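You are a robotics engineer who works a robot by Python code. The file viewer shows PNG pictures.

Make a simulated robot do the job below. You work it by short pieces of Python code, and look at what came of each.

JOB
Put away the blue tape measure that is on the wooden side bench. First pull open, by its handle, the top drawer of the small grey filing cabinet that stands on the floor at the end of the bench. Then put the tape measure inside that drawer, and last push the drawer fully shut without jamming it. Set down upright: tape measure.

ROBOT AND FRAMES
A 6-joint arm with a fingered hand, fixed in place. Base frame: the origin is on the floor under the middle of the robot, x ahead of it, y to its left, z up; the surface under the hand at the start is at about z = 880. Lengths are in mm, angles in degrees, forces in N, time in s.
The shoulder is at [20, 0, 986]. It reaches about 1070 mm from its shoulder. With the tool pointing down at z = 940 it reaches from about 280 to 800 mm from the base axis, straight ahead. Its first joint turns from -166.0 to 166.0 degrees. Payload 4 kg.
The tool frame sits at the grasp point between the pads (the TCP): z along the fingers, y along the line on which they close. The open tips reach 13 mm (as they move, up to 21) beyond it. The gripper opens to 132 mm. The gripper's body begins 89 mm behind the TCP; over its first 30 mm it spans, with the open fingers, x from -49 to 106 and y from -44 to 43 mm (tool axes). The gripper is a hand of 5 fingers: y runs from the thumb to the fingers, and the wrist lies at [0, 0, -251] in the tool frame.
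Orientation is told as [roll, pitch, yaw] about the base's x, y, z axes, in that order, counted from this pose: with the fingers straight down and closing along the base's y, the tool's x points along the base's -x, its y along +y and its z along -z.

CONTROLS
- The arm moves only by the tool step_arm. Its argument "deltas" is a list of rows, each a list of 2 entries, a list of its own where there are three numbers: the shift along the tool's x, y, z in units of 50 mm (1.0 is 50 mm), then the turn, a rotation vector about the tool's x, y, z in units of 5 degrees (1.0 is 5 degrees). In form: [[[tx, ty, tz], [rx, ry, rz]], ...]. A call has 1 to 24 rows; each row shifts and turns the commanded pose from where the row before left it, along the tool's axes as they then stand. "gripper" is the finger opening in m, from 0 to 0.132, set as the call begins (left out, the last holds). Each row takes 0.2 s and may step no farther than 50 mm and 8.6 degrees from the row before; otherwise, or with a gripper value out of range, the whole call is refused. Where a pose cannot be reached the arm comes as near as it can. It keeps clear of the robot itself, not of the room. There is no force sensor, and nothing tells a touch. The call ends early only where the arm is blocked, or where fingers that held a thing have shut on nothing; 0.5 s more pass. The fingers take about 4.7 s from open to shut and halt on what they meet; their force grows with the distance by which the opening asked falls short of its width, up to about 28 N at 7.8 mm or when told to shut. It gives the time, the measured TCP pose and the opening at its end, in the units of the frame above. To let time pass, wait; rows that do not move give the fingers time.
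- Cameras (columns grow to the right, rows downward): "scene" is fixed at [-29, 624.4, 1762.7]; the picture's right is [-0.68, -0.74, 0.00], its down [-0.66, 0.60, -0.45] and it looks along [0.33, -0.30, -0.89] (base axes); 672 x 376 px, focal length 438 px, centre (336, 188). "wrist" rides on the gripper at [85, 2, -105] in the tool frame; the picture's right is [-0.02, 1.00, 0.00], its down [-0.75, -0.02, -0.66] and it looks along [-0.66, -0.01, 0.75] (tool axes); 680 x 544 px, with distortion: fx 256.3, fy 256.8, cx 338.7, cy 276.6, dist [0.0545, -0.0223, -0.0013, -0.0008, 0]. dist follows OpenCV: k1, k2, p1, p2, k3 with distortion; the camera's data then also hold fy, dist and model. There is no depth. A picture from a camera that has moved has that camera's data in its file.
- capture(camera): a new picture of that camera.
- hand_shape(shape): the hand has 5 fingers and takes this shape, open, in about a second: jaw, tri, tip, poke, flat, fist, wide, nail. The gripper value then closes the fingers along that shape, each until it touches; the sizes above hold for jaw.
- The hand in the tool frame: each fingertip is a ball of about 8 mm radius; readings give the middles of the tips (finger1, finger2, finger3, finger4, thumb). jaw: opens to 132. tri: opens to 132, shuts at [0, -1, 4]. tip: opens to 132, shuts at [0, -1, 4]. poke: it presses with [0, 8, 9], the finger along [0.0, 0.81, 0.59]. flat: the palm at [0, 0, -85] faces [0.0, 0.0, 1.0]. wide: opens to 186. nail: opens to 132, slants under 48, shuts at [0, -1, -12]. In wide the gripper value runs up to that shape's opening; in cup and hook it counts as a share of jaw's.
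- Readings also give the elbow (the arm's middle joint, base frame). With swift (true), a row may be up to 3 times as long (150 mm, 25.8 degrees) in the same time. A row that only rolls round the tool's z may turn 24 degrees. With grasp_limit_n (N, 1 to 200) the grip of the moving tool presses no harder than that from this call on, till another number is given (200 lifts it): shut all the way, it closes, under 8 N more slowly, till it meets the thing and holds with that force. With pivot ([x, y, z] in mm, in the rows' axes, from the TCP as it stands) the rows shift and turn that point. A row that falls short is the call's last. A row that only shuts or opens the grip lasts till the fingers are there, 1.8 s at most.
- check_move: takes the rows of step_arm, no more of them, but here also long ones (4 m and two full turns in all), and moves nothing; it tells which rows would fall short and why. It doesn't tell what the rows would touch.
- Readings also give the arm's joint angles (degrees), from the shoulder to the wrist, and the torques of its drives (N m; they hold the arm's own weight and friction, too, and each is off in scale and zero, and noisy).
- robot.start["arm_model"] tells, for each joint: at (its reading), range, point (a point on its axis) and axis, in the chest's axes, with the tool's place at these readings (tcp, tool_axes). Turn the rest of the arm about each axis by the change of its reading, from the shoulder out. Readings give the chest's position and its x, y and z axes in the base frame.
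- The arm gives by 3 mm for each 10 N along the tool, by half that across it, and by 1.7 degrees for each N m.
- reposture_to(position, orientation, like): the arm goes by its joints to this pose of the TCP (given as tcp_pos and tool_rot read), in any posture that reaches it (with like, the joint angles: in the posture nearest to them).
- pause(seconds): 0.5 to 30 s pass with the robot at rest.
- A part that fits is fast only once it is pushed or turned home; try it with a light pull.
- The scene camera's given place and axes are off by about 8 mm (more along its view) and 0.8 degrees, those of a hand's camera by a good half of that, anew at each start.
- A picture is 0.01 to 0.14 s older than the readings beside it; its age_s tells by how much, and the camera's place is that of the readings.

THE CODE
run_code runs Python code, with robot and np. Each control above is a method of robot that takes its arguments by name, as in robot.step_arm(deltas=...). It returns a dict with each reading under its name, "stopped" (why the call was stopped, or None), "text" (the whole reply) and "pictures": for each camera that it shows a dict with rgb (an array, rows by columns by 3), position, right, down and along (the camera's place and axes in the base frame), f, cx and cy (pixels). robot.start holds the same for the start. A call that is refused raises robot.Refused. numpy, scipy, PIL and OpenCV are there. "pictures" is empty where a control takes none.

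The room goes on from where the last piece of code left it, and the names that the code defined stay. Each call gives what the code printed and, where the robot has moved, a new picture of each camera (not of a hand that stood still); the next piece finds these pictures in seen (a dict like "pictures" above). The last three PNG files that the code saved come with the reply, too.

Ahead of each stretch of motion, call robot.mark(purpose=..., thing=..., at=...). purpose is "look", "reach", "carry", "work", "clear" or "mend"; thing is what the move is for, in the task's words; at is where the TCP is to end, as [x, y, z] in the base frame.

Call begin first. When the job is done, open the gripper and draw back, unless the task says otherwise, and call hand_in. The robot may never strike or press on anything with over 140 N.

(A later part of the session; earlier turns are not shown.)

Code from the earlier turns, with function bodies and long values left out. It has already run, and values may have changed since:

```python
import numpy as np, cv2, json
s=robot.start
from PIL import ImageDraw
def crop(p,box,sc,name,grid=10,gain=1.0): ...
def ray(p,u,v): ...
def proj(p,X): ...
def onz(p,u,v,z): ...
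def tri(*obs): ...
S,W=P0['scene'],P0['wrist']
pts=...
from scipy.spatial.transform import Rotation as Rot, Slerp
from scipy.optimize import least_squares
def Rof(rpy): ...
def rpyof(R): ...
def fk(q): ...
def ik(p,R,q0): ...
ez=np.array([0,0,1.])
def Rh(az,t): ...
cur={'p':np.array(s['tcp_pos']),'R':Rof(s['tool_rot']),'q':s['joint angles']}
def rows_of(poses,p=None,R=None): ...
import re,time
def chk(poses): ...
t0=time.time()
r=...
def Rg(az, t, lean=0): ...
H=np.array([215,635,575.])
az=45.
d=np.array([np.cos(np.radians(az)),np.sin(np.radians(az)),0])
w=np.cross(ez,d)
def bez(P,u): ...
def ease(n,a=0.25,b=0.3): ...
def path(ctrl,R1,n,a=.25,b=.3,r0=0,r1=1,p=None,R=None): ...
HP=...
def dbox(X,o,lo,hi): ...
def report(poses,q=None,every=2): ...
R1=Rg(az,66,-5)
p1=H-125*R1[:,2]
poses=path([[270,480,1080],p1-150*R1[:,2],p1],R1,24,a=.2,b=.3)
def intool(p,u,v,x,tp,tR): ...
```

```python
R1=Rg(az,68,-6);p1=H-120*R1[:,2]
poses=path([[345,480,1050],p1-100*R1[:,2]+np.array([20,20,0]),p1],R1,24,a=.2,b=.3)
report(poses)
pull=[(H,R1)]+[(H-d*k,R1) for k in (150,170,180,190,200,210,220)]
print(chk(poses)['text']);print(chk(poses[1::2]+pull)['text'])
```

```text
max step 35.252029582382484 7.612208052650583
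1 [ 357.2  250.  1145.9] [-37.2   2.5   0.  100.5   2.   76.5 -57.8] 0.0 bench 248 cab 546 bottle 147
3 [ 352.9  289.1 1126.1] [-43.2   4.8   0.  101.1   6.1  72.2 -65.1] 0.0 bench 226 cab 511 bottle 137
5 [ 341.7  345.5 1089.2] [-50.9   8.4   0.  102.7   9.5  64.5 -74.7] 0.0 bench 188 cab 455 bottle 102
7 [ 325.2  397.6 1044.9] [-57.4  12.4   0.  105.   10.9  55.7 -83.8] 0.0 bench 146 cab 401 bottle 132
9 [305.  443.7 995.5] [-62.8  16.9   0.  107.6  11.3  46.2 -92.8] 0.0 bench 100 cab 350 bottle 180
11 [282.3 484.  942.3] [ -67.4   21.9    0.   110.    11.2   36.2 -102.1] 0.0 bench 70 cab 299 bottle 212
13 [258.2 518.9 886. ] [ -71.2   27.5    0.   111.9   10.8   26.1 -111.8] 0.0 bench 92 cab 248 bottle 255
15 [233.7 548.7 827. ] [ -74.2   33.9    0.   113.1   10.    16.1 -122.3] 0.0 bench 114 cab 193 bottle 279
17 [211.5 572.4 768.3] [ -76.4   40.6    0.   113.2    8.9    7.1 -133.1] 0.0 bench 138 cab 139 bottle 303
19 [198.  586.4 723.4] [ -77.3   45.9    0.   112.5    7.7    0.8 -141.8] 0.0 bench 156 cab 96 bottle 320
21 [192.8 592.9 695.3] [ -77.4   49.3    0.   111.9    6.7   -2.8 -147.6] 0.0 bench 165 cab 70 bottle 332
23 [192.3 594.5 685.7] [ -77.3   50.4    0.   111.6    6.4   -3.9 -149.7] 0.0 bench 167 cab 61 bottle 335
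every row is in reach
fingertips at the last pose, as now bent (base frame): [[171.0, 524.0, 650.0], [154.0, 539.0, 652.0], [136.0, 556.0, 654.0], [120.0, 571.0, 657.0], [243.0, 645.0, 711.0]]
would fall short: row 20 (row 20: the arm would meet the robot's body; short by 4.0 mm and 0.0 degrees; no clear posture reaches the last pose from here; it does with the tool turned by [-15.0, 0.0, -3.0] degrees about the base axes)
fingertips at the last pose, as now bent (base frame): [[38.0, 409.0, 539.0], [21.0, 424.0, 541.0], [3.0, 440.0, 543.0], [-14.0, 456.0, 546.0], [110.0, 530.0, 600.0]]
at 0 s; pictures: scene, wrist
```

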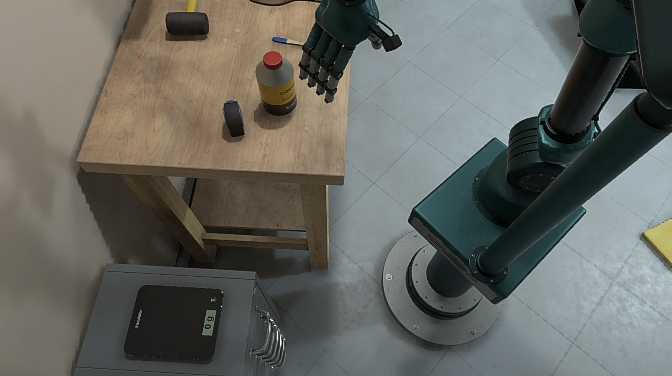

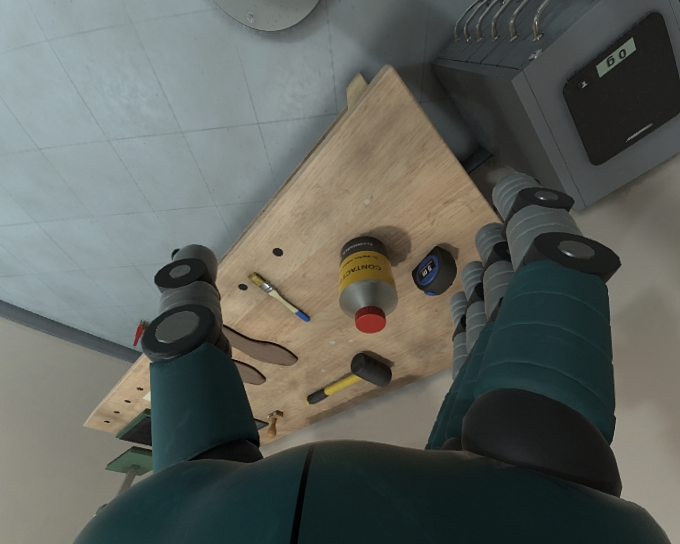

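```python
LOG=[]
def go(poses,**kw):
    r=robot.step_arm(deltas=rows_of(poses),**kw);LOG.append(r)
    cur['p'],cur['R']=np.array(poses[-1][0],float),poses[-1][1];cur['q']=r['joint angles']
    print(r['text']);print('cmd',cur['p'],rpyof(cur['R']),'err',np.array(r['tcp_pos'])-cur['p'])
    return r
robot.mark(purpose='reach',thing='handle of the top drawer',at=H.tolist())
r1=go(poses,gripper=0.036)
```

```text
clock: 5.3
tcp_pos: [192.4, 593.5, 686.5]
tool_rot: [-22.0, -5.6, 137.1]
grip_width: 35.8
shape: jaw
fingertips: [[34.9, 26.4, 4.2], [11.9, 25.8, 5.6], [-12.8, 25.6, 5.2], [-35.3, 26.4, 5.3], [0.0, -27.9, 2.5]]
joint angles: [-77.3, 50.3, 0.0, 111.8, 6.4, -4.0, -149.5]
joint torques: [-0.16, -31.52, -0.23, -3.49, 0.19, -0.2, -0.13]
elbow: [100.7, 367.5, 1245.1]
joints allow a turn about the tool's z of: [320.0, -20.0]
chest position: [-0.2, 0.4, 985.8]
chest axes: [[1.0, 0.0, 0.0], [0.0, 1.0, 0.0], [0.0, 0.0, 1.0]]
cmd [192.3 594.5 685.7] [-22.1  -5.6 137.3] err [ 0.1 -1.   0.8]
at 5 s; pictures: scene, wrist
```

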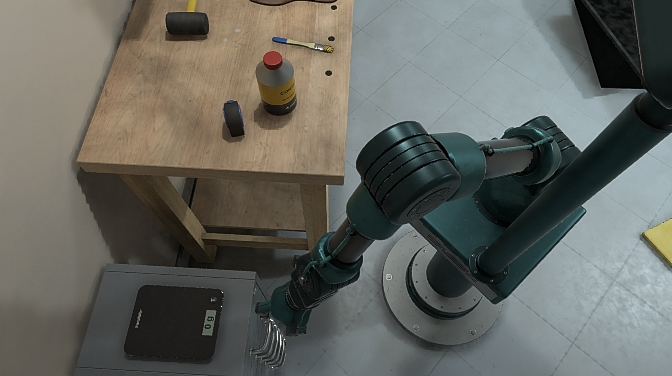

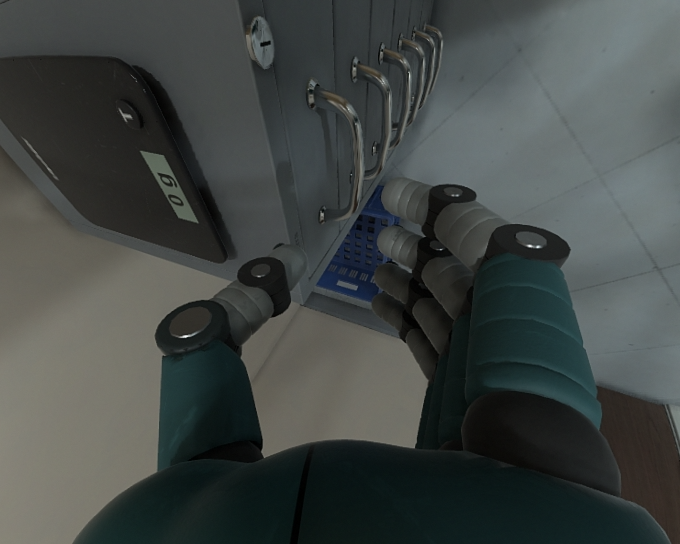

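```python
W1,S1=seen['wrist'],seen['scene']
print({k:v for k,v in W1.items() if k!='rgb'})
crop(W1,(230,0,450,290),5,'a.png',gain=1.6)
crop(W1,(0,30,330,370),4,'b.png',gain=1.6,grid=20)
crop(S,(90,255,300,376),8,'c.png',gain=1.6)
```

```text
{'position': array([230.4, 499.6, 774.1]), 'right': array([-0.7, -0.6, -0.4]), 'down': array([-0.7,  0.3,  0.7]), 'along': array([-0.3,  0.7, -0.6]), 'f': 256.3, 'cx': 338.7, 'cy': 276.6, 'fy': 256.8, 'dist': array([ 0.1, -0. , -0. , -0. ,  0. ]), 'model': 'radial', 'age_s': 0.029}
at 5 s; pictures: a.png, b.png, c.png
```

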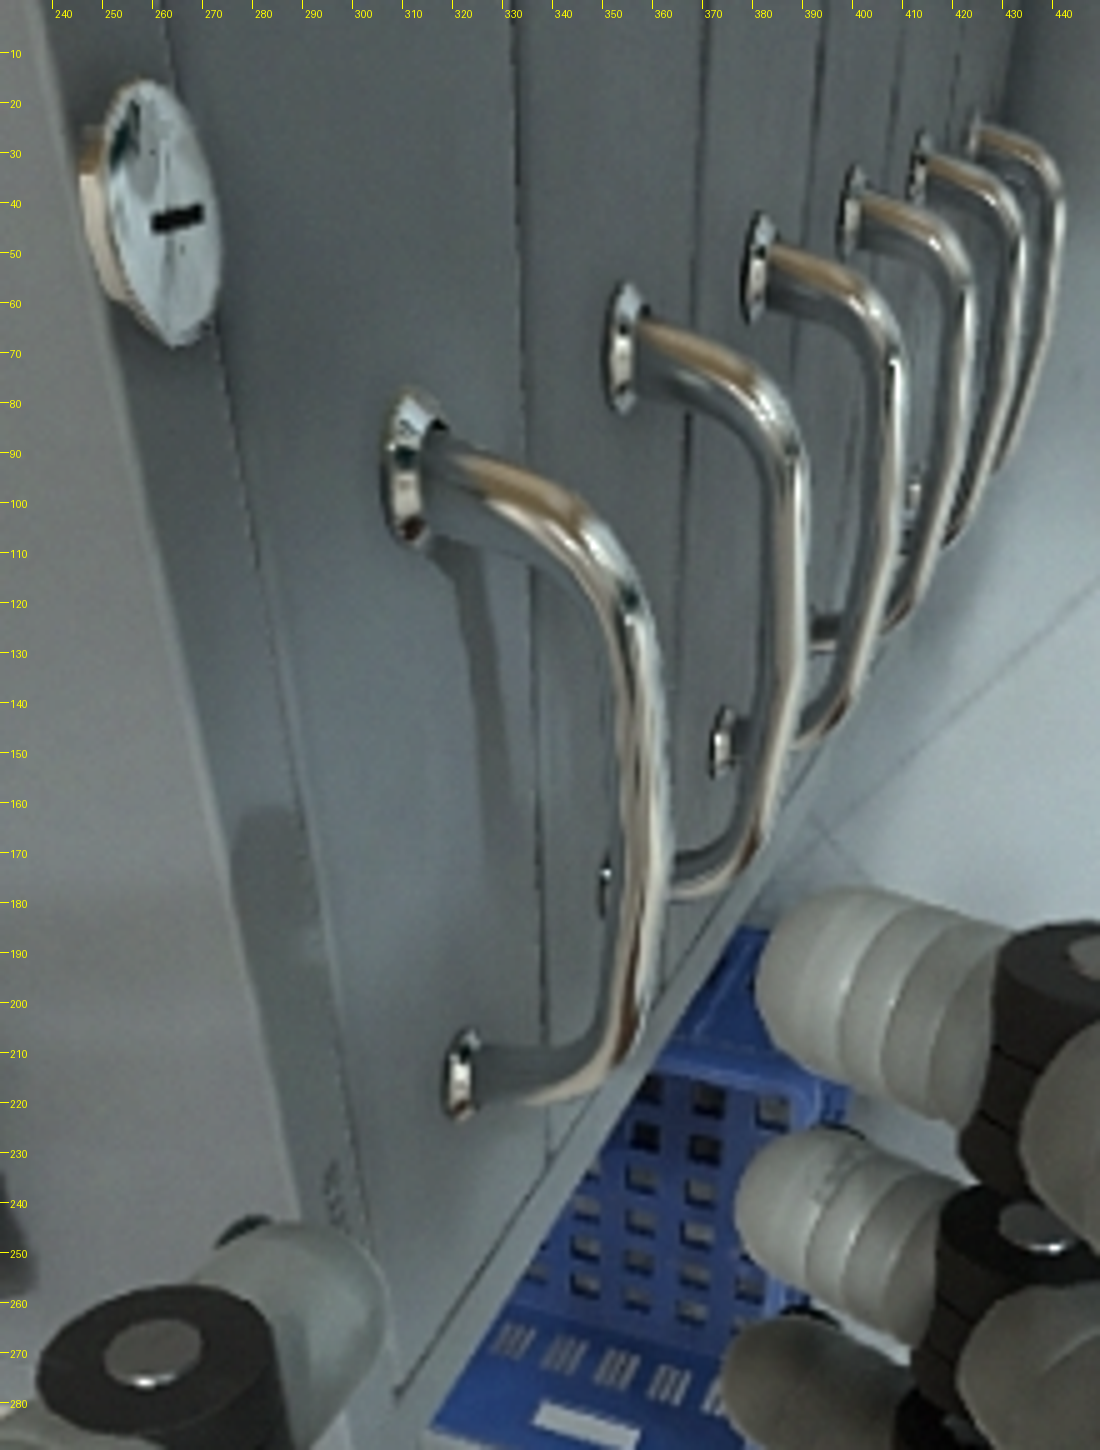

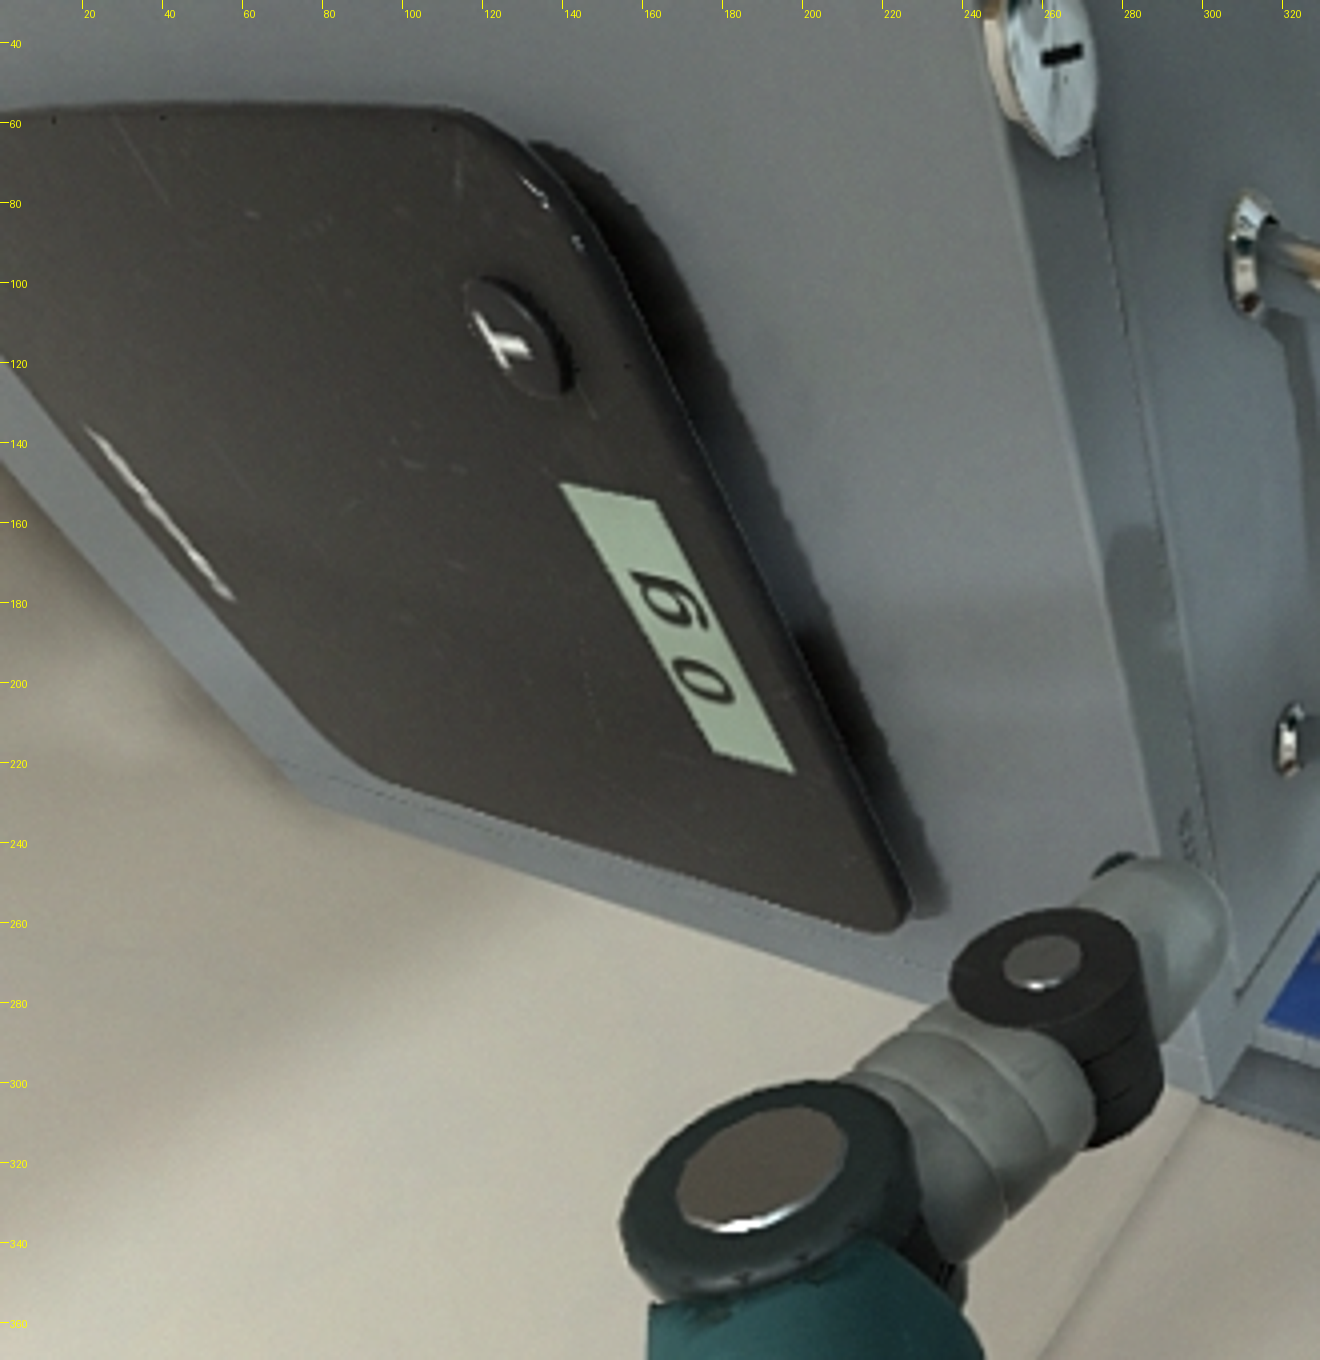

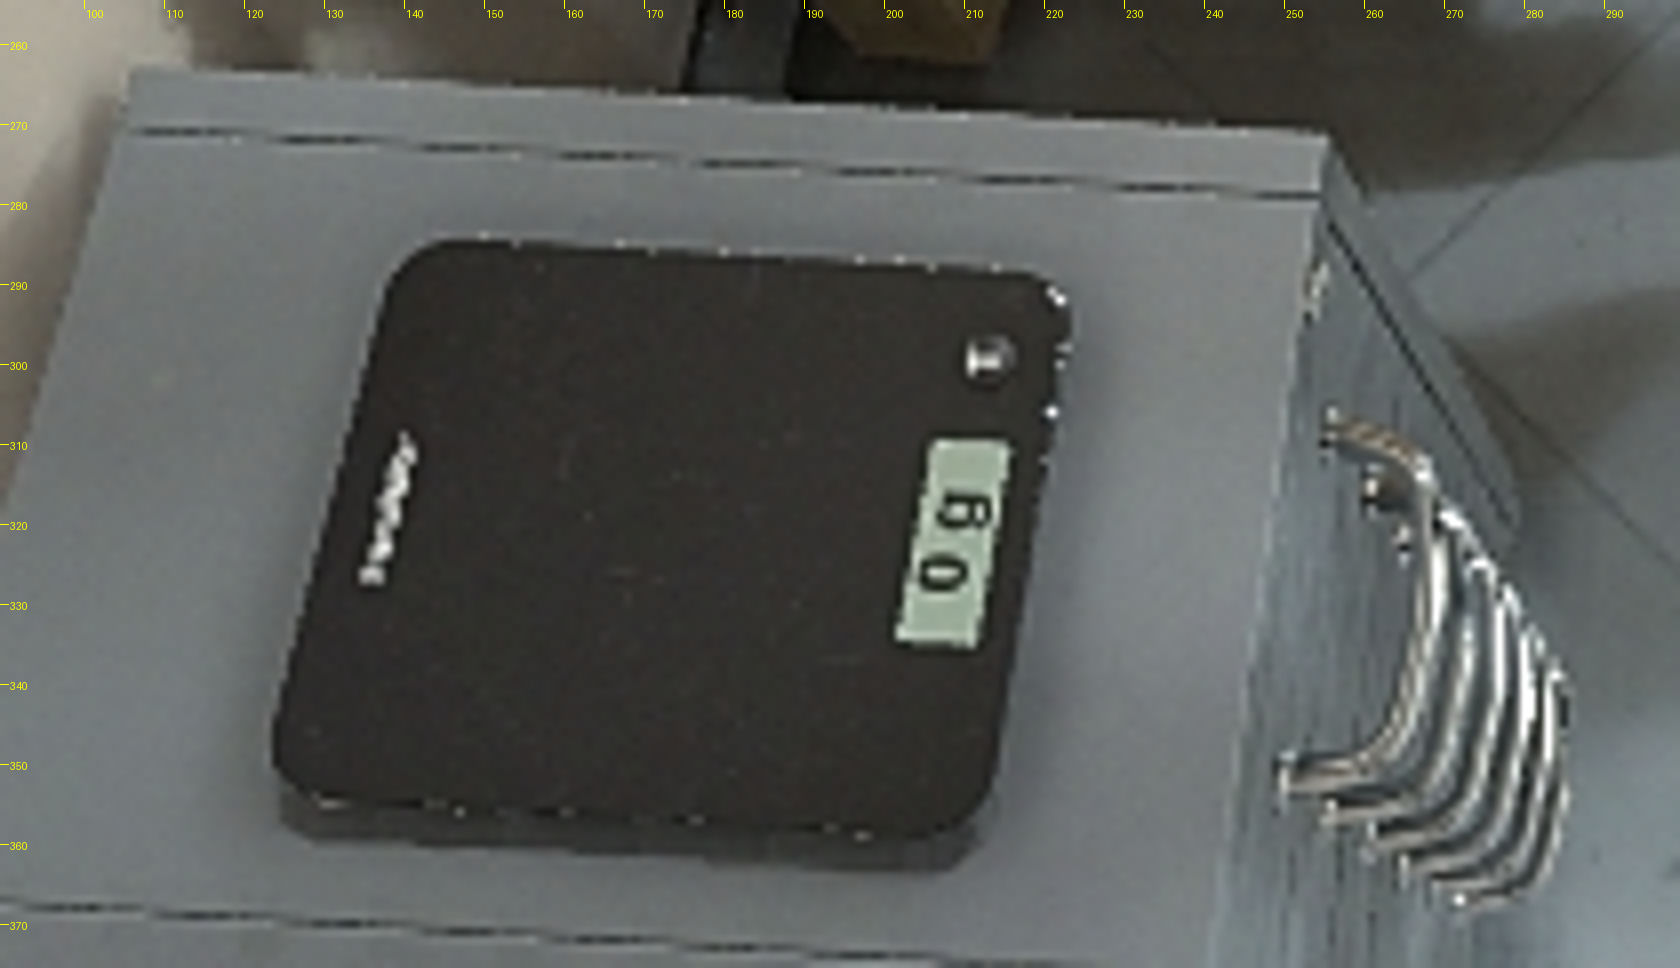

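```python
def adj(p,x):
    B=np.stack([p['right'],p['down'],p['along']],1);B2=B@Rot.from_rotvec(np.radians(x[3:])).as_matrix()
    q=dict(p);q['position']=np.array(p['position'])+B@x[:3];q['right'],q['down'],q['along']=B2.T;return q
CAM={'S':S,'W':W,'W1':W1}
par={'ox':343,'oy':566,'az':45,'h':640,'wd':280,'dp':395,'hz':577,'pit':90,'hl':55,'wall':21,'top':20,'bz':880,'sz':660}
def cabpt(P,a,b,z):
    A=np.radians(P['az']);return np.array([P['ox']+a*np.cos(A)-b*np.sin(A),P['oy']+a*np.sin(A)+b*np.cos(A),z])
M=[(lambda P:cabpt(P,0,0,P['h']),{'S':(255.6,271.2),'W':(511,80.3)}),
(lambda P:cabpt(P,0,P['wall'],P['h']),{'S':(254.4,279.1),'W':(522.7,69.3)}),
(lambda P:cabpt(P,P['dp'],0,P['h']),{'S':(106.3,263),'W':(579.5,210)}),
(lambda P:cabpt(P,0,P['wd'],P['h']),{'W1':(302.5,304)}),
(lambda P:cabpt(P,P['dp'],P['wd'],P['h']),{'W1':(76,229)}),
(lambda P:cabpt(P,0,P['wd']-P['wall'],P['h']),{'S':(240.7,375.6)}),
(lambda P:cabpt(P,0,P['wd']-P['wall'],P['h']-P['top']),{'W1':(309,278.7)}),
(lambda P:cabpt(P,0,P['wall'],P['h']-P['top']),{'W':(517.3,68.3)}),
(lambda P:cabpt(P,0,P['wall'],P['h']-P['top']-P['pit']),{'W':(496.2,65.1)}),
(lambda P:cabpt(P,0,P['wall'],P['h']-P['top']-2*P['pit']),{'W':(479.6,62.7)}),
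(lambda P:cabpt(P,0,P['wd']-P['wall'],P['h']-P['top']-P['pit']),{'W1':(339.3,231.7)}),
]
fW=[(537,37),(513.2,37.7),(494.7,37.8),(479.6,38),(467.2,38.3),(457,38.8)]
fW1=[(312,93.5),(354.6,69),(381.5,53),(400.2,41.5),(413.7,33),(424.5,27)]
fS=[(255.8,307.9),(260.9,315.8),(265,322.3)]
for i in range(6):
    o={'W':fW[i],'W1':fW1[i]}
    if i<3:o['S']=fS[i]
    M.append((lambda P,i=i:cabpt(P,-1,P['wd']/2-P['hl'],P['hz']-i*P['pit']),o))
for i,(a,b) in enumerate([((322.5,214.3),(250.3,351.6)),((351.3,175.5),(255.7,356)),((374.3,148),(260.8,359))]):
    M.append((lambda P,i=i:cabpt(P,-1,P['wd']/2+P['hl'],P['hz']-i*P['pit']),{'W1':a,'S':b}))
F={k:{'S':pts[k][0],'W':pts[k][1]} for k in('bench corner','cap','white spot','white2','tape corner','tape corner2','tape btn','brush tip')}
F['button']={'S':(212.5,299.3),'W':(583.7,83.7),'W1':(126,115)}
F['d1']={'S':(205.9,309.2),'W1':(139.2,150),'W':(599.5,77)};F['d2']={'S':(215.7,309.6),'W1':(163.3,154.5)};F['d3']={'S':(211.5,335.4),'W1':(198.3,222.7)};F['d4']={'S':(201.3,334.7),'W1':(177.8,217.3)}
F['hole1']={'S':(328.2,72.5),'W':(277.3,251.3)};F['hole2']={'S':(331.2,38.3),'W':(242.7,286.6)}
ZC={'bench corner':'bz','white spot':'bz','white2':'bz','tape corner':'bz','tape corner2':'bz','hole1':'bz','hole2':'bz','d1':'sz','d2':'sz','d3':'sz','d4':'sz'}
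def BA(verbose=True):
    pk=list(par);fk_=list(F)
    x0=np.r_[np.zeros(12),[par[k] for k in pk],np.concatenate([tri(*[(CAM[c],*uv) for c,uv in F[k].items()])[0] for k in fk_])]
    def f(x):
        C={c:adj(p,x[:6] if c[0]=='S' else x[6:12]) for c,p in CAM.items()}
        P=dict(zip(pk,x[12:]));X=x[12+len(pk):].reshape(-1,3)
        r=[x[:12]/np.array([6,6,10,.6,.6,.6,3,3,4,.35,.35,.35]),[(P['bz']-880)/6]]
        for fn,o in M:
            for c,uv in o.items(): r.append((proj(C[c],fn(P))[0]-uv)/.7)
        for k,Xi in zip(fk_,X):
            for c,uv in F[k].items(): r.append((proj(C[c],Xi)[0]-uv)/.7)
            if k in ZC:r.append([(Xi[2]-P[ZC[k]])/1])
        return np.concatenate(r)
    r=least_squares(f,x0,loss='soft_l1');x=r.x;sd=np.sqrt(np.diag(np.linalg.pinv(r.jac.T@r.jac)))
    P=dict(zip(pk,x[12:]));X=dict(zip(fk_,x[12+len(pk):].reshape(-1,3)))
    if verbose:
        print('rms',np.sqrt((r.fun**2).mean()),'max',abs(r.fun).max());print(np.round(x[:12],2).tolist())
        print({k:(round(float(v),1),round(float(e),1)) for (k,v),e in zip(P.items(),sd[12:])});print(X)
    return x[:6],x[6:12],P,X
xs,xw,P,X=BA()
def tocab(Xp):
    A=np.radians(P['az']);v=np.array(Xp)-[P['ox'],P['oy'],0];return np.array([v[0]*np.cos(A)+v[1]*np.sin(A),-v[0]*np.sin(A)+v[1]*np.cos(A),v[2]])
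for uv in ((340,105),(353,122),(357,140),(358.5,160),(358.5,175),(356,195),(351,210),(335,215)): print(uv,tocab(onz(adj(W1,xw),*uv,P['hz'])))
for n,uv,x in (('th d',(260,270),12),('th m',(190,321),13),('f d',(453,192),45),('f m',(531,239),46),('th tip',(289,261),0),('f1 tip',(400,196),35),('f2 tip',(393,241),12)):
    print(n,intool(adj(W1,xw),*uv,x,np.array(r1['tcp_pos']),Rof(r1['tool_rot'])))
```

```text
rms 0.7014889517391703 max 4.575680147067618
[6.27, 14.53, -3.15, 0.22, 0.21, -0.94, -0.14, 1.31, 1.97, -0.29, -0.4, -0.59]
{'ox': (331.0, 1.0), 'oy': (564.0, 1.6), 'az': (45.2, 0.4), 'h': (623.0, 3.6), 'wd': (275.1, 2.4), 'dp': (399.9, 2.6), 'hz': (554.5, 3.8), 'pit': (96.2, 0.8), 'hl': (55.0, 0.5), 'wall': (21.1, 1.2), 'top': (22.6, 1.3), 'bz': (881.3, 3.9), 'sz': (640.7, 3.5)}
{'bench corner': array([292., 291., 881.]), 'cap': array([ 551.1,  274.3, 1031.6]), 'white spot': array([449.6, 275.2, 881.2]), 'white2': array([820.2, 208.4, 881.2]), 'tape corner': array([532.4, 399.2, 881.6]), 'tape corner2': array([546.2, 426.1, 881.6]), 'tape btn': array([586.6, 384.8, 944.1]), 'brush tip': array([726.1, 161. , 887.8]), 'button': array([338.9, 689.6, 643.6]), 'd1': array([329.5, 716. , 640.7]), 'd2': array([312.6, 698.5, 640.6]), 'd3': array([270. , 741.6, 640.7]), 'd4': array([287.2, 759.2, 640.7]), 'hole1': array([542.6, 120.6, 881.3]), 'hole2': array([628.2,  35.9, 881.3])}
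(340, 105) [-24.8  88.3 554.5]
(353, 122) [-35.9  98.9 554.5]
(357, 140) [-39.7 111.7 554.5]
(358.5, 160) [-41.6 127.7 554.5]
(358.5, 175) [-42.1 141.2 554.5]
(356, 195) [-40.2 161.6 554.5]
(351, 210) [-35.2 179.6 554.5]
(335, 215) [-16.5 190.1 554.5]
th d [ 12.  -31.6 -22.7]
th m [ 13.  -47.8 -50.1]
f d [ 45.   38.5 -23.9]
f m [ 46.   46.8 -52.8]
th tip [  0.  -24.7  -1.3]
f1 tip [35.  26.4 -3.9]
f2 tip [12.  26.7 -1.8]
at 5 s; pictures: none, as the robot has not moved
```

```python
def overlay(p,box,sc,name,sets,gain=1.4,grid=20):
    im=crop(p,box,sc,name,grid=grid,gain=gain);D=ImageDraw.Draw(im)
    for uv,col in sets:
        for u,v in uv:
            a,b=(u-box[0]+.5)*sc,(v-box[1]+.5)*sc;D.ellipse([a-1.5,b-1.5,a+1.5,b+1.5],fill=col)
    im.save(name)
def ball(p,c,r):
    v=c-p['position'];v=v/np.linalg.norm(v);a=np.cross(v,[.3,.2,.9]);a/=np.linalg.norm(a);b=np.cross(v,a);t=np.linspace(0,6.28,30)[:,None]
    return proj(p,c+r*(np.cos(t)*a+np.sin(t)*b))
def tips(r): return np.array(r['fingertips'])@Rof(r['tool_rot']).T+r['tcp_pos']
overlay(W1,(220,150,520,360),5,'a.png',[(ball(W1,c,8),'red') for c in tips(r1)]+[(ball(adj(W1,xw),c,8),'lime') for c in tips(r1)])
overlay(W,(130,150,580,360),3.5,'b.png',[(ball(W,c,8),'red') for c in tips(s)]+[(ball(adj(W,xw),c,8),'lime') for c in tips(s)],gain=1.1)
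overlay(S,(280,0,420,120),8,'c.png',[(ball(S,c,8),'red') for c in tips(s)]+[(ball(adj(S,xs),c,8),'lime') for c in tips(s)],gain=1.1)
```

```text
at 5 s; pictures: a.png, b.png, c.png
```

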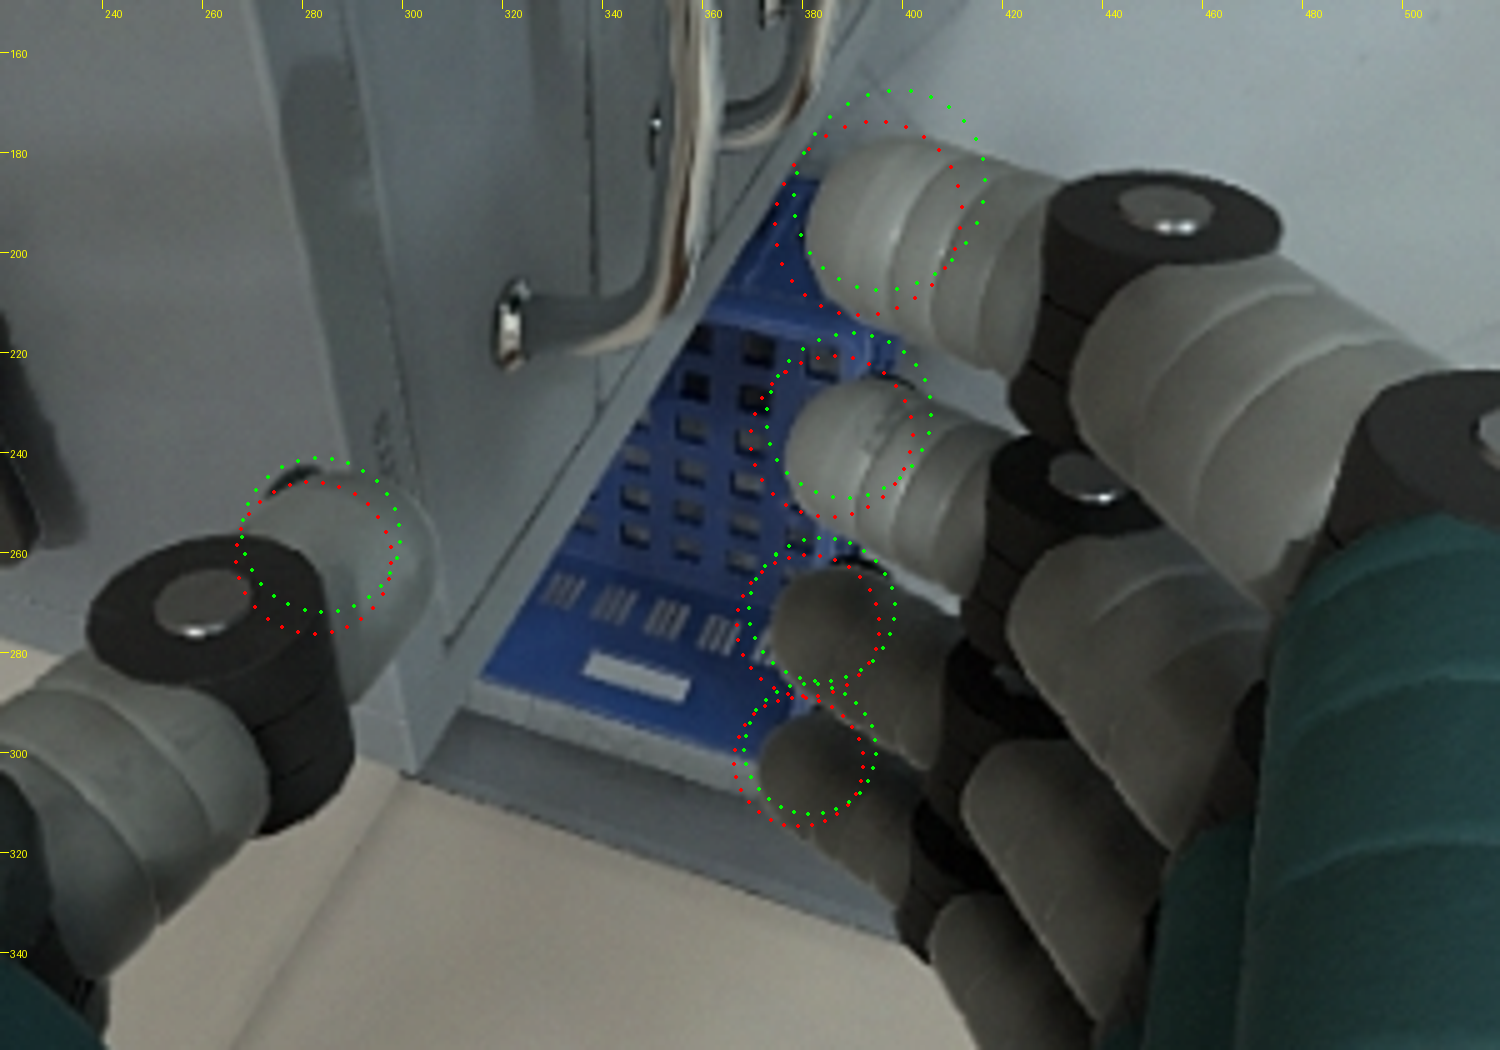

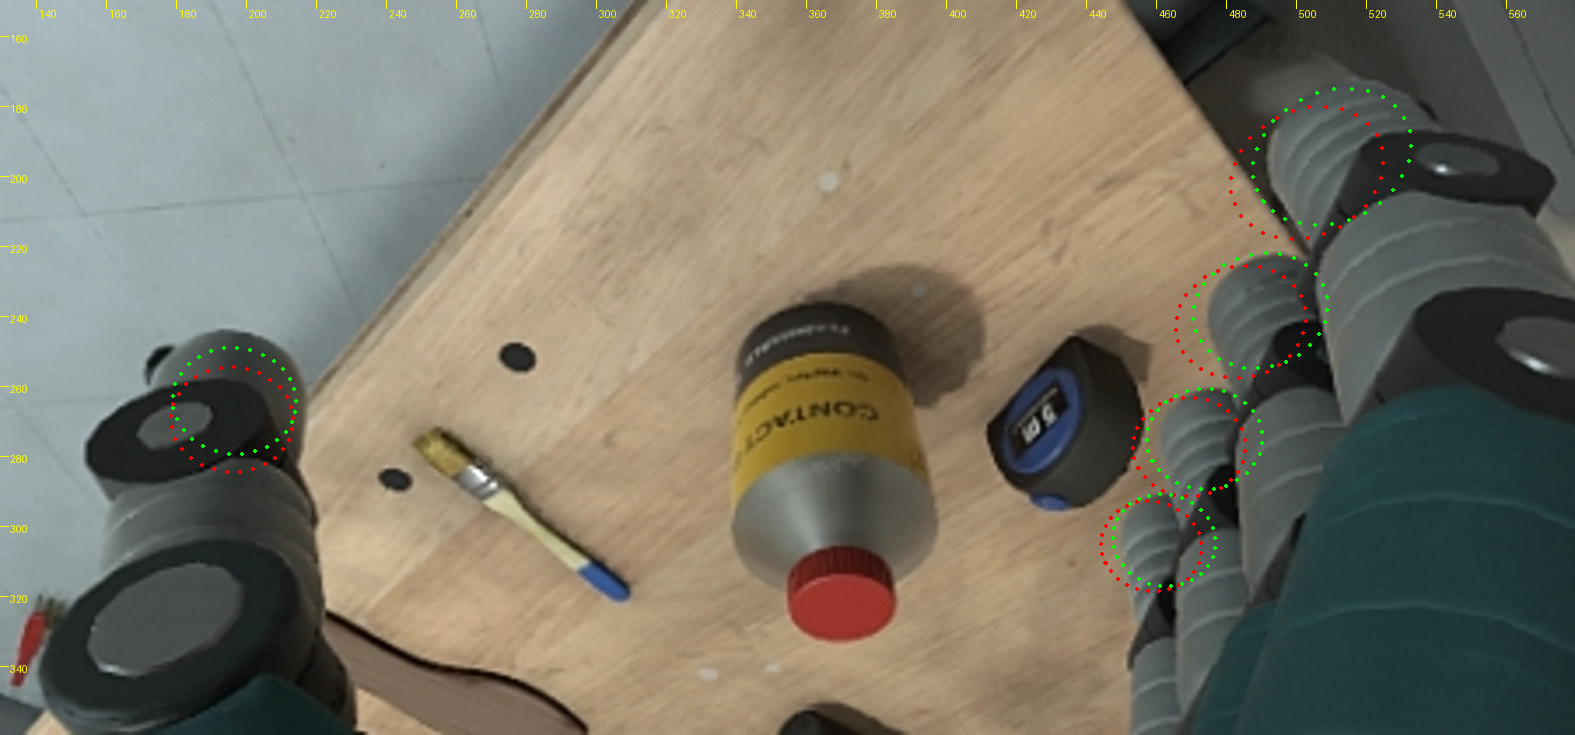

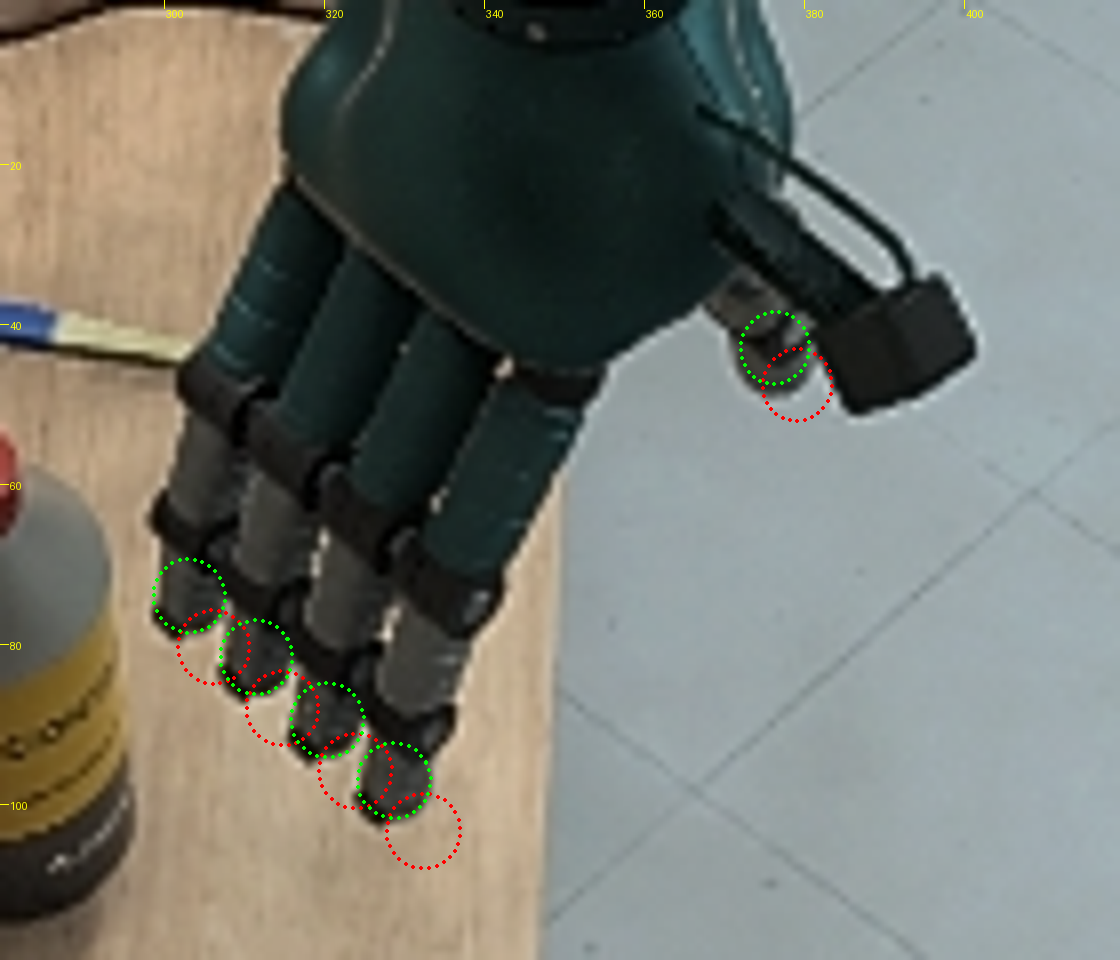

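```python
az=P['az'];d=np.array([np.cos(np.radians(az)),np.sin(np.radians(az)),0]);w=np.cross(ez,d)
H=cabpt(P,-42,P['wd']/2,P['hz'])
RG=Rg(az,62,-5);pG=H+6*RG[:,2]+2*RG[:,1]
poses=path([pG-80*RG[:,2],pG-55*RG[:,2],pG],RG,13,a=.2,b=.6,r1=.6)
for p,R in poses: print(tocab(p),tocab(p+R@[0,-24,3]),tocab(p+R@[0,-47,-50]),R.T@(H-p))
print(chk(poses)['text'])
robot.mark(purpose='reach',thing='handle of the top drawer',at=pG.tolist())
r2=go(poses,gripper=0.028)
```

```text
[-76.3 120.5 682.1] [-53.  120.7 688.5] [-51.7 115.2 746. ] [ -3.4  16.6 132.2]
[-76.5 122.2 671.6] [-53.2 122.5 678.2] [-52.6 117.1 735.7] [ -3.   14.  122.2]
[-76.1 125.1 653.9] [-52.9 125.3 661.1] [-53.6 120.1 718.6] [ -2.2   9.7 105.4]
[-74.4 127.8 635.7] [-51.5 128.1 643.3] [-53.4 123.1 700.8] [-1.4  5.7 87.8]
[-71.1 130.4 617.6] [-48.3 130.6 625.7] [-51.5 125.8 683.2] [-0.8  2.4 69.8]
[-66.  132.5 600.6] [-43.4 132.8 609.2] [-47.9 128.2 666.6] [-0.4  0.5 52.2]
[-60.2 134.2 586.3] [-37.6 134.4 595. ] [-42.1 129.8 652.4] [-0.2 -1.1 36.8]
[-54.6 135.4 574.6] [-32.  135.7 583.2] [-36.5 131.1 640.6] [-0.  -1.7 23.8]
[-49.8 136.4 565. ] [-27.2 136.6 573.7] [-31.7 132.  631.1] [-0.  -1.9 13. ]
[-46.  137.1 557.7] [-23.4 137.4 566.3] [-27.8 132.8 623.7] [-0.  -2.   4.7]
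[-43.2 137.6 552.5] [-20.6 137.9 561.1] [-25.1 133.3 618.5] [-0.  -2.  -1.2]
[-41.5 137.9 549.3] [-18.9 138.2 557.9] [-23.4 133.6 615.4] [-0.  -2.  -4.8]
[-41.  138.1 548.3] [-18.4 138.3 556.9] [-22.8 133.7 614.3] [ 0. -2. -6.]
every row is in reach
fingertips at the last pose, as now bent (base frame): [[216.0, 594.0, 529.0], [199.0, 610.0, 530.0], [181.0, 626.0, 532.0], [164.0, 641.0, 534.0], [223.0, 651.0, 558.0]]
clock: 8.2
tcp_pos: [204.5, 632.0, 548.0]
tool_rot: [-28.0, -4.5, 137.6]
grip_width: 27.6
shape: jaw
fingertips: [[35.5, 22.1, 4.3], [11.9, 22.4, 5.1], [-12.1, 21.2, 5.2], [-35.2, 22.6, 4.3], [0.2, -24.1, 3.4]]
joint angles: [-79.3, 69.0, 0.0, 100.2, 11.2, -15.3, -146.8]
joint torques: [-0.75, -34.14, -0.24, -2.49, 0.48, -0.29, -0.11]
elbow: [102.2, 431.0, 1110.4]
joints allow a turn about the tool's z of: [320.0, -20.0]
chest position: [-0.2, 0.4, 985.8]
chest axes: [[1.0, 0.0, 0.0], [0.0, 1.0, 0.0], [0.0, 0.0, 1.0]]
cmd [204.3 632.3 548.3] [-28.1  -4.4 137.5] err [ 0.2 -0.3 -0.3]
at 8 s; pictures: scene, wrist
```

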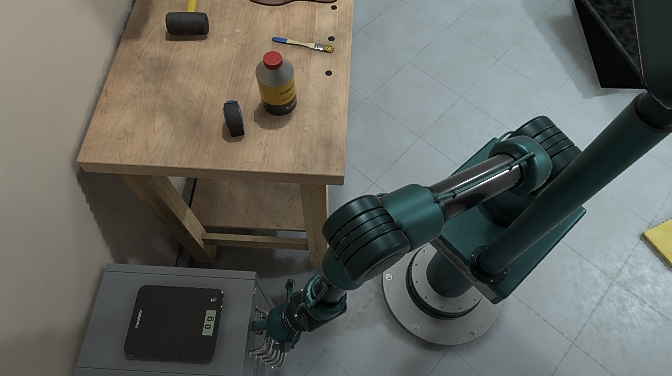

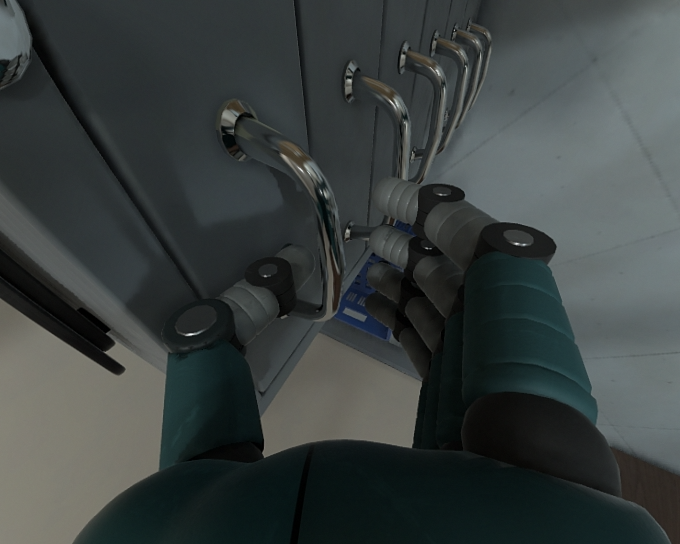

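```python
W2=seen['wrist']
pr=[cabpt(P,-1,P['wd']/2+sg*P['hl'],P['hz']-i*P['pit']) for i in range(6) for sg in(-1,1)]+[H,cabpt(P,0,P['wd']-P['wall'],P['h']-P['top'])]
overlay(W2,(200,10,500,410),4,'a.png',[(proj(adj(W2,xw),pr),'lime')],gain=1.8,grid=10)
print(proj(adj(W2,xw),pr))
```

```text
[[239.4 132.4]
 [286.7 304.7]
 [350.9  81.9]
 [348.7 231.3]
 [403.6  57.4]
 [386.8 185.8]
 [434.3  43. ]
 [413.  154.5]
 [454.5  33.7]
 [432.  131.6]
 [468.6  27.2]
 [446.6 114.2]
 [335.5 268.2]
 [262.3 396. ]]
at 8 s; pictures: a.png
```

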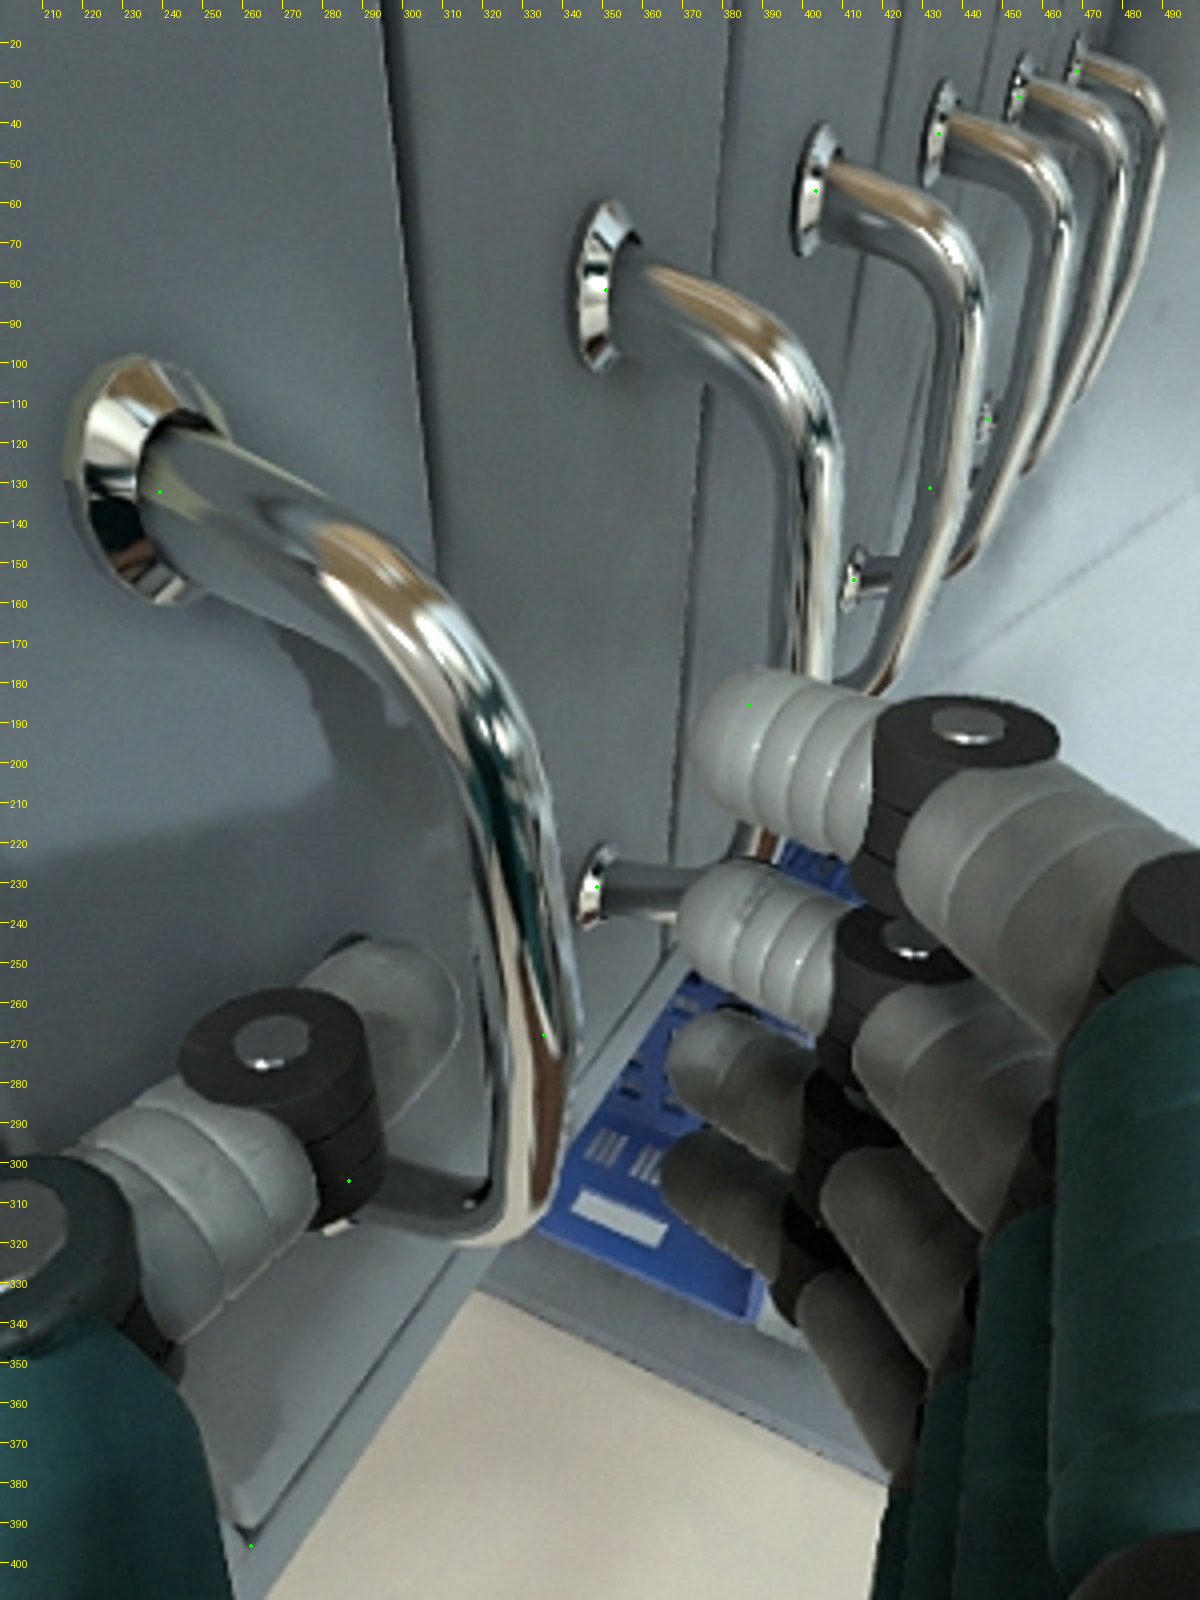

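```python
CAM['W2']=W2
for i,uv in enumerate([(237.5,129.5),(351.5,81),(403.7,56.7),(434.5,42.5),(454.5,32.5),(469,25.5)]):
    M.append((lambda P,i=i:cabpt(P,-1,P['wd']/2-P['hl'],P['hz']-i*P['pit']),{'W2':uv}))
for i,uv in ((1,(349,230.7)),(3,(413.3,154.3)),(5,(446,115))):
    M.append((lambda P,i=i:cabpt(P,-1,P['wd']/2+P['hl'],P['hz']-i*P['pit']),{'W2':uv}))
M.append((lambda P:cabpt(P,0,P['wd']-P['wall'],P['h']-P['top']),{'W2':(261.8,394)}))
for c,uv in zip(tips(s),[(328.4,97.7),(320.2,89.8),(311.3,82),(303,74.3),(376,43.8)]): M.append((lambda P,c=c:c,{'S':uv}))
xs,xw,P,X=BA()
for uv in ((290,160),(320,192),(329,230),(333,265),(333,285),(330,310)): 
    b=onz(adj(W2,xw),*uv,P['hz']);print(uv,tocab(b),cur['R'].T@(b-cur['p']))
az=P['az'];d=np.array([np.cos(np.radians(az)),np.sin(np.radians(az)),0]);w=np.cross(ez,d)
H=cabpt(P,-42,P['wd']/2,P['hz']);print(H,cur['R'].T@(H-cur['p']))
def pullpose(k):
    R=Rg(az,62+7*np.clip((k-40)/160,0,1),-5);return H-d*k+6*R[:,2]+1.5*R[:,1],R
print(chk([pullpose(k) for k in (0,50,100,150,170,180,190,195,200,205,210)])['text'])
print(ik(*pullpose(195),cur['q']))
```

```text
rms 0.7176387221930813 max 3.9677656651627204
[5.2, 13.8, -4.51, 0.2, 0.3, -0.84, 0.4, 2.57, 1.24, -0.16, -0.58, -0.51]
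{'ox': (330.9, 0.9), 'oy': (563.5, 1.1), 'az': (45.0, 0.3), 'h': (624.1, 2.1), 'wd': (275.2, 2.2), 'dp': (400.3, 2.4), 'hz': (555.2, 2.1), 'pit': (96.5, 0.6), 'hl': (55.3, 0.3), 'wall': (21.0, 1.2), 'top': (23.3, 1.1), 'bz': (882.0, 2.4), 'sz': (641.6, 2.1)}
{'bench corner': array([291.8, 291. , 881.7]), 'cap': array([ 550.5,  273.5, 1032.8]), 'white spot': array([449.4, 274.6, 881.9]), 'white2': array([819.6, 206.7, 881.9]), 'tape corner': array([532.5, 398.3, 882.3]), 'tape corner2': array([546.3, 425.1, 882.2]), 'tape btn': array([586.7, 383.8, 944.8]), 'brush tip': array([725.9, 159.4, 888.1]), 'button': array([339.3, 689.3, 644.4]), 'd1': array([329.9, 715.6, 641.6]), 'd2': array([312.8, 698.2, 641.5]), 'd3': array([270.3, 741.5, 641.6]), 'd4': array([287.5, 759. , 641.7]), 'hole1': array([542. , 119.6, 882. ]), 'hole2': array([627.5,  34.6, 882. ])}
(290, 160) [-24.2  89.  555.2] [ 49.2 -17.9  -2.6]
(320, 192) [-36.7  98.9 555.2] [38.8 -6.9 -7.6]
(329, 230) [-39.9 115.9 555.2] [21.7 -4.1 -7.6]
(333, 265) [-41.1 136.6 555.2] [ 1.  -3.1 -6.3]
(333, 285) [-40.5 151.8 555.2] [-14.1  -3.7  -4.7]
(330, 310) [-37.5 176.5 555.2] [-38.5  -6.4  -1.1]
[203.9 631.1 555.2] [ 0.  -2.3 -6.7]
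would fall short: row 11 (row 11: the arm would meet the robot's body; short by 8.0 mm and 0.0 degrees; no clear posture reaches the last pose from here; it does with the tool turned by [-15.0, 0.0, -3.0] degrees about the base axes)
fingertips at the last pose, as now bent (base frame): [[68.0, 447.0, 533.0], [51.0, 462.0, 535.0], [34.0, 479.0, 537.0], [17.0, 494.0, 539.0], [72.0, 500.0, 555.0]]
(array([ -93.1,   65.3,    0. ,  123.7,   13.6,  -26.6, -128.6]), np.float64(3.1006380553870308e-12))
at 8 s; pictures: scene, wrist
```

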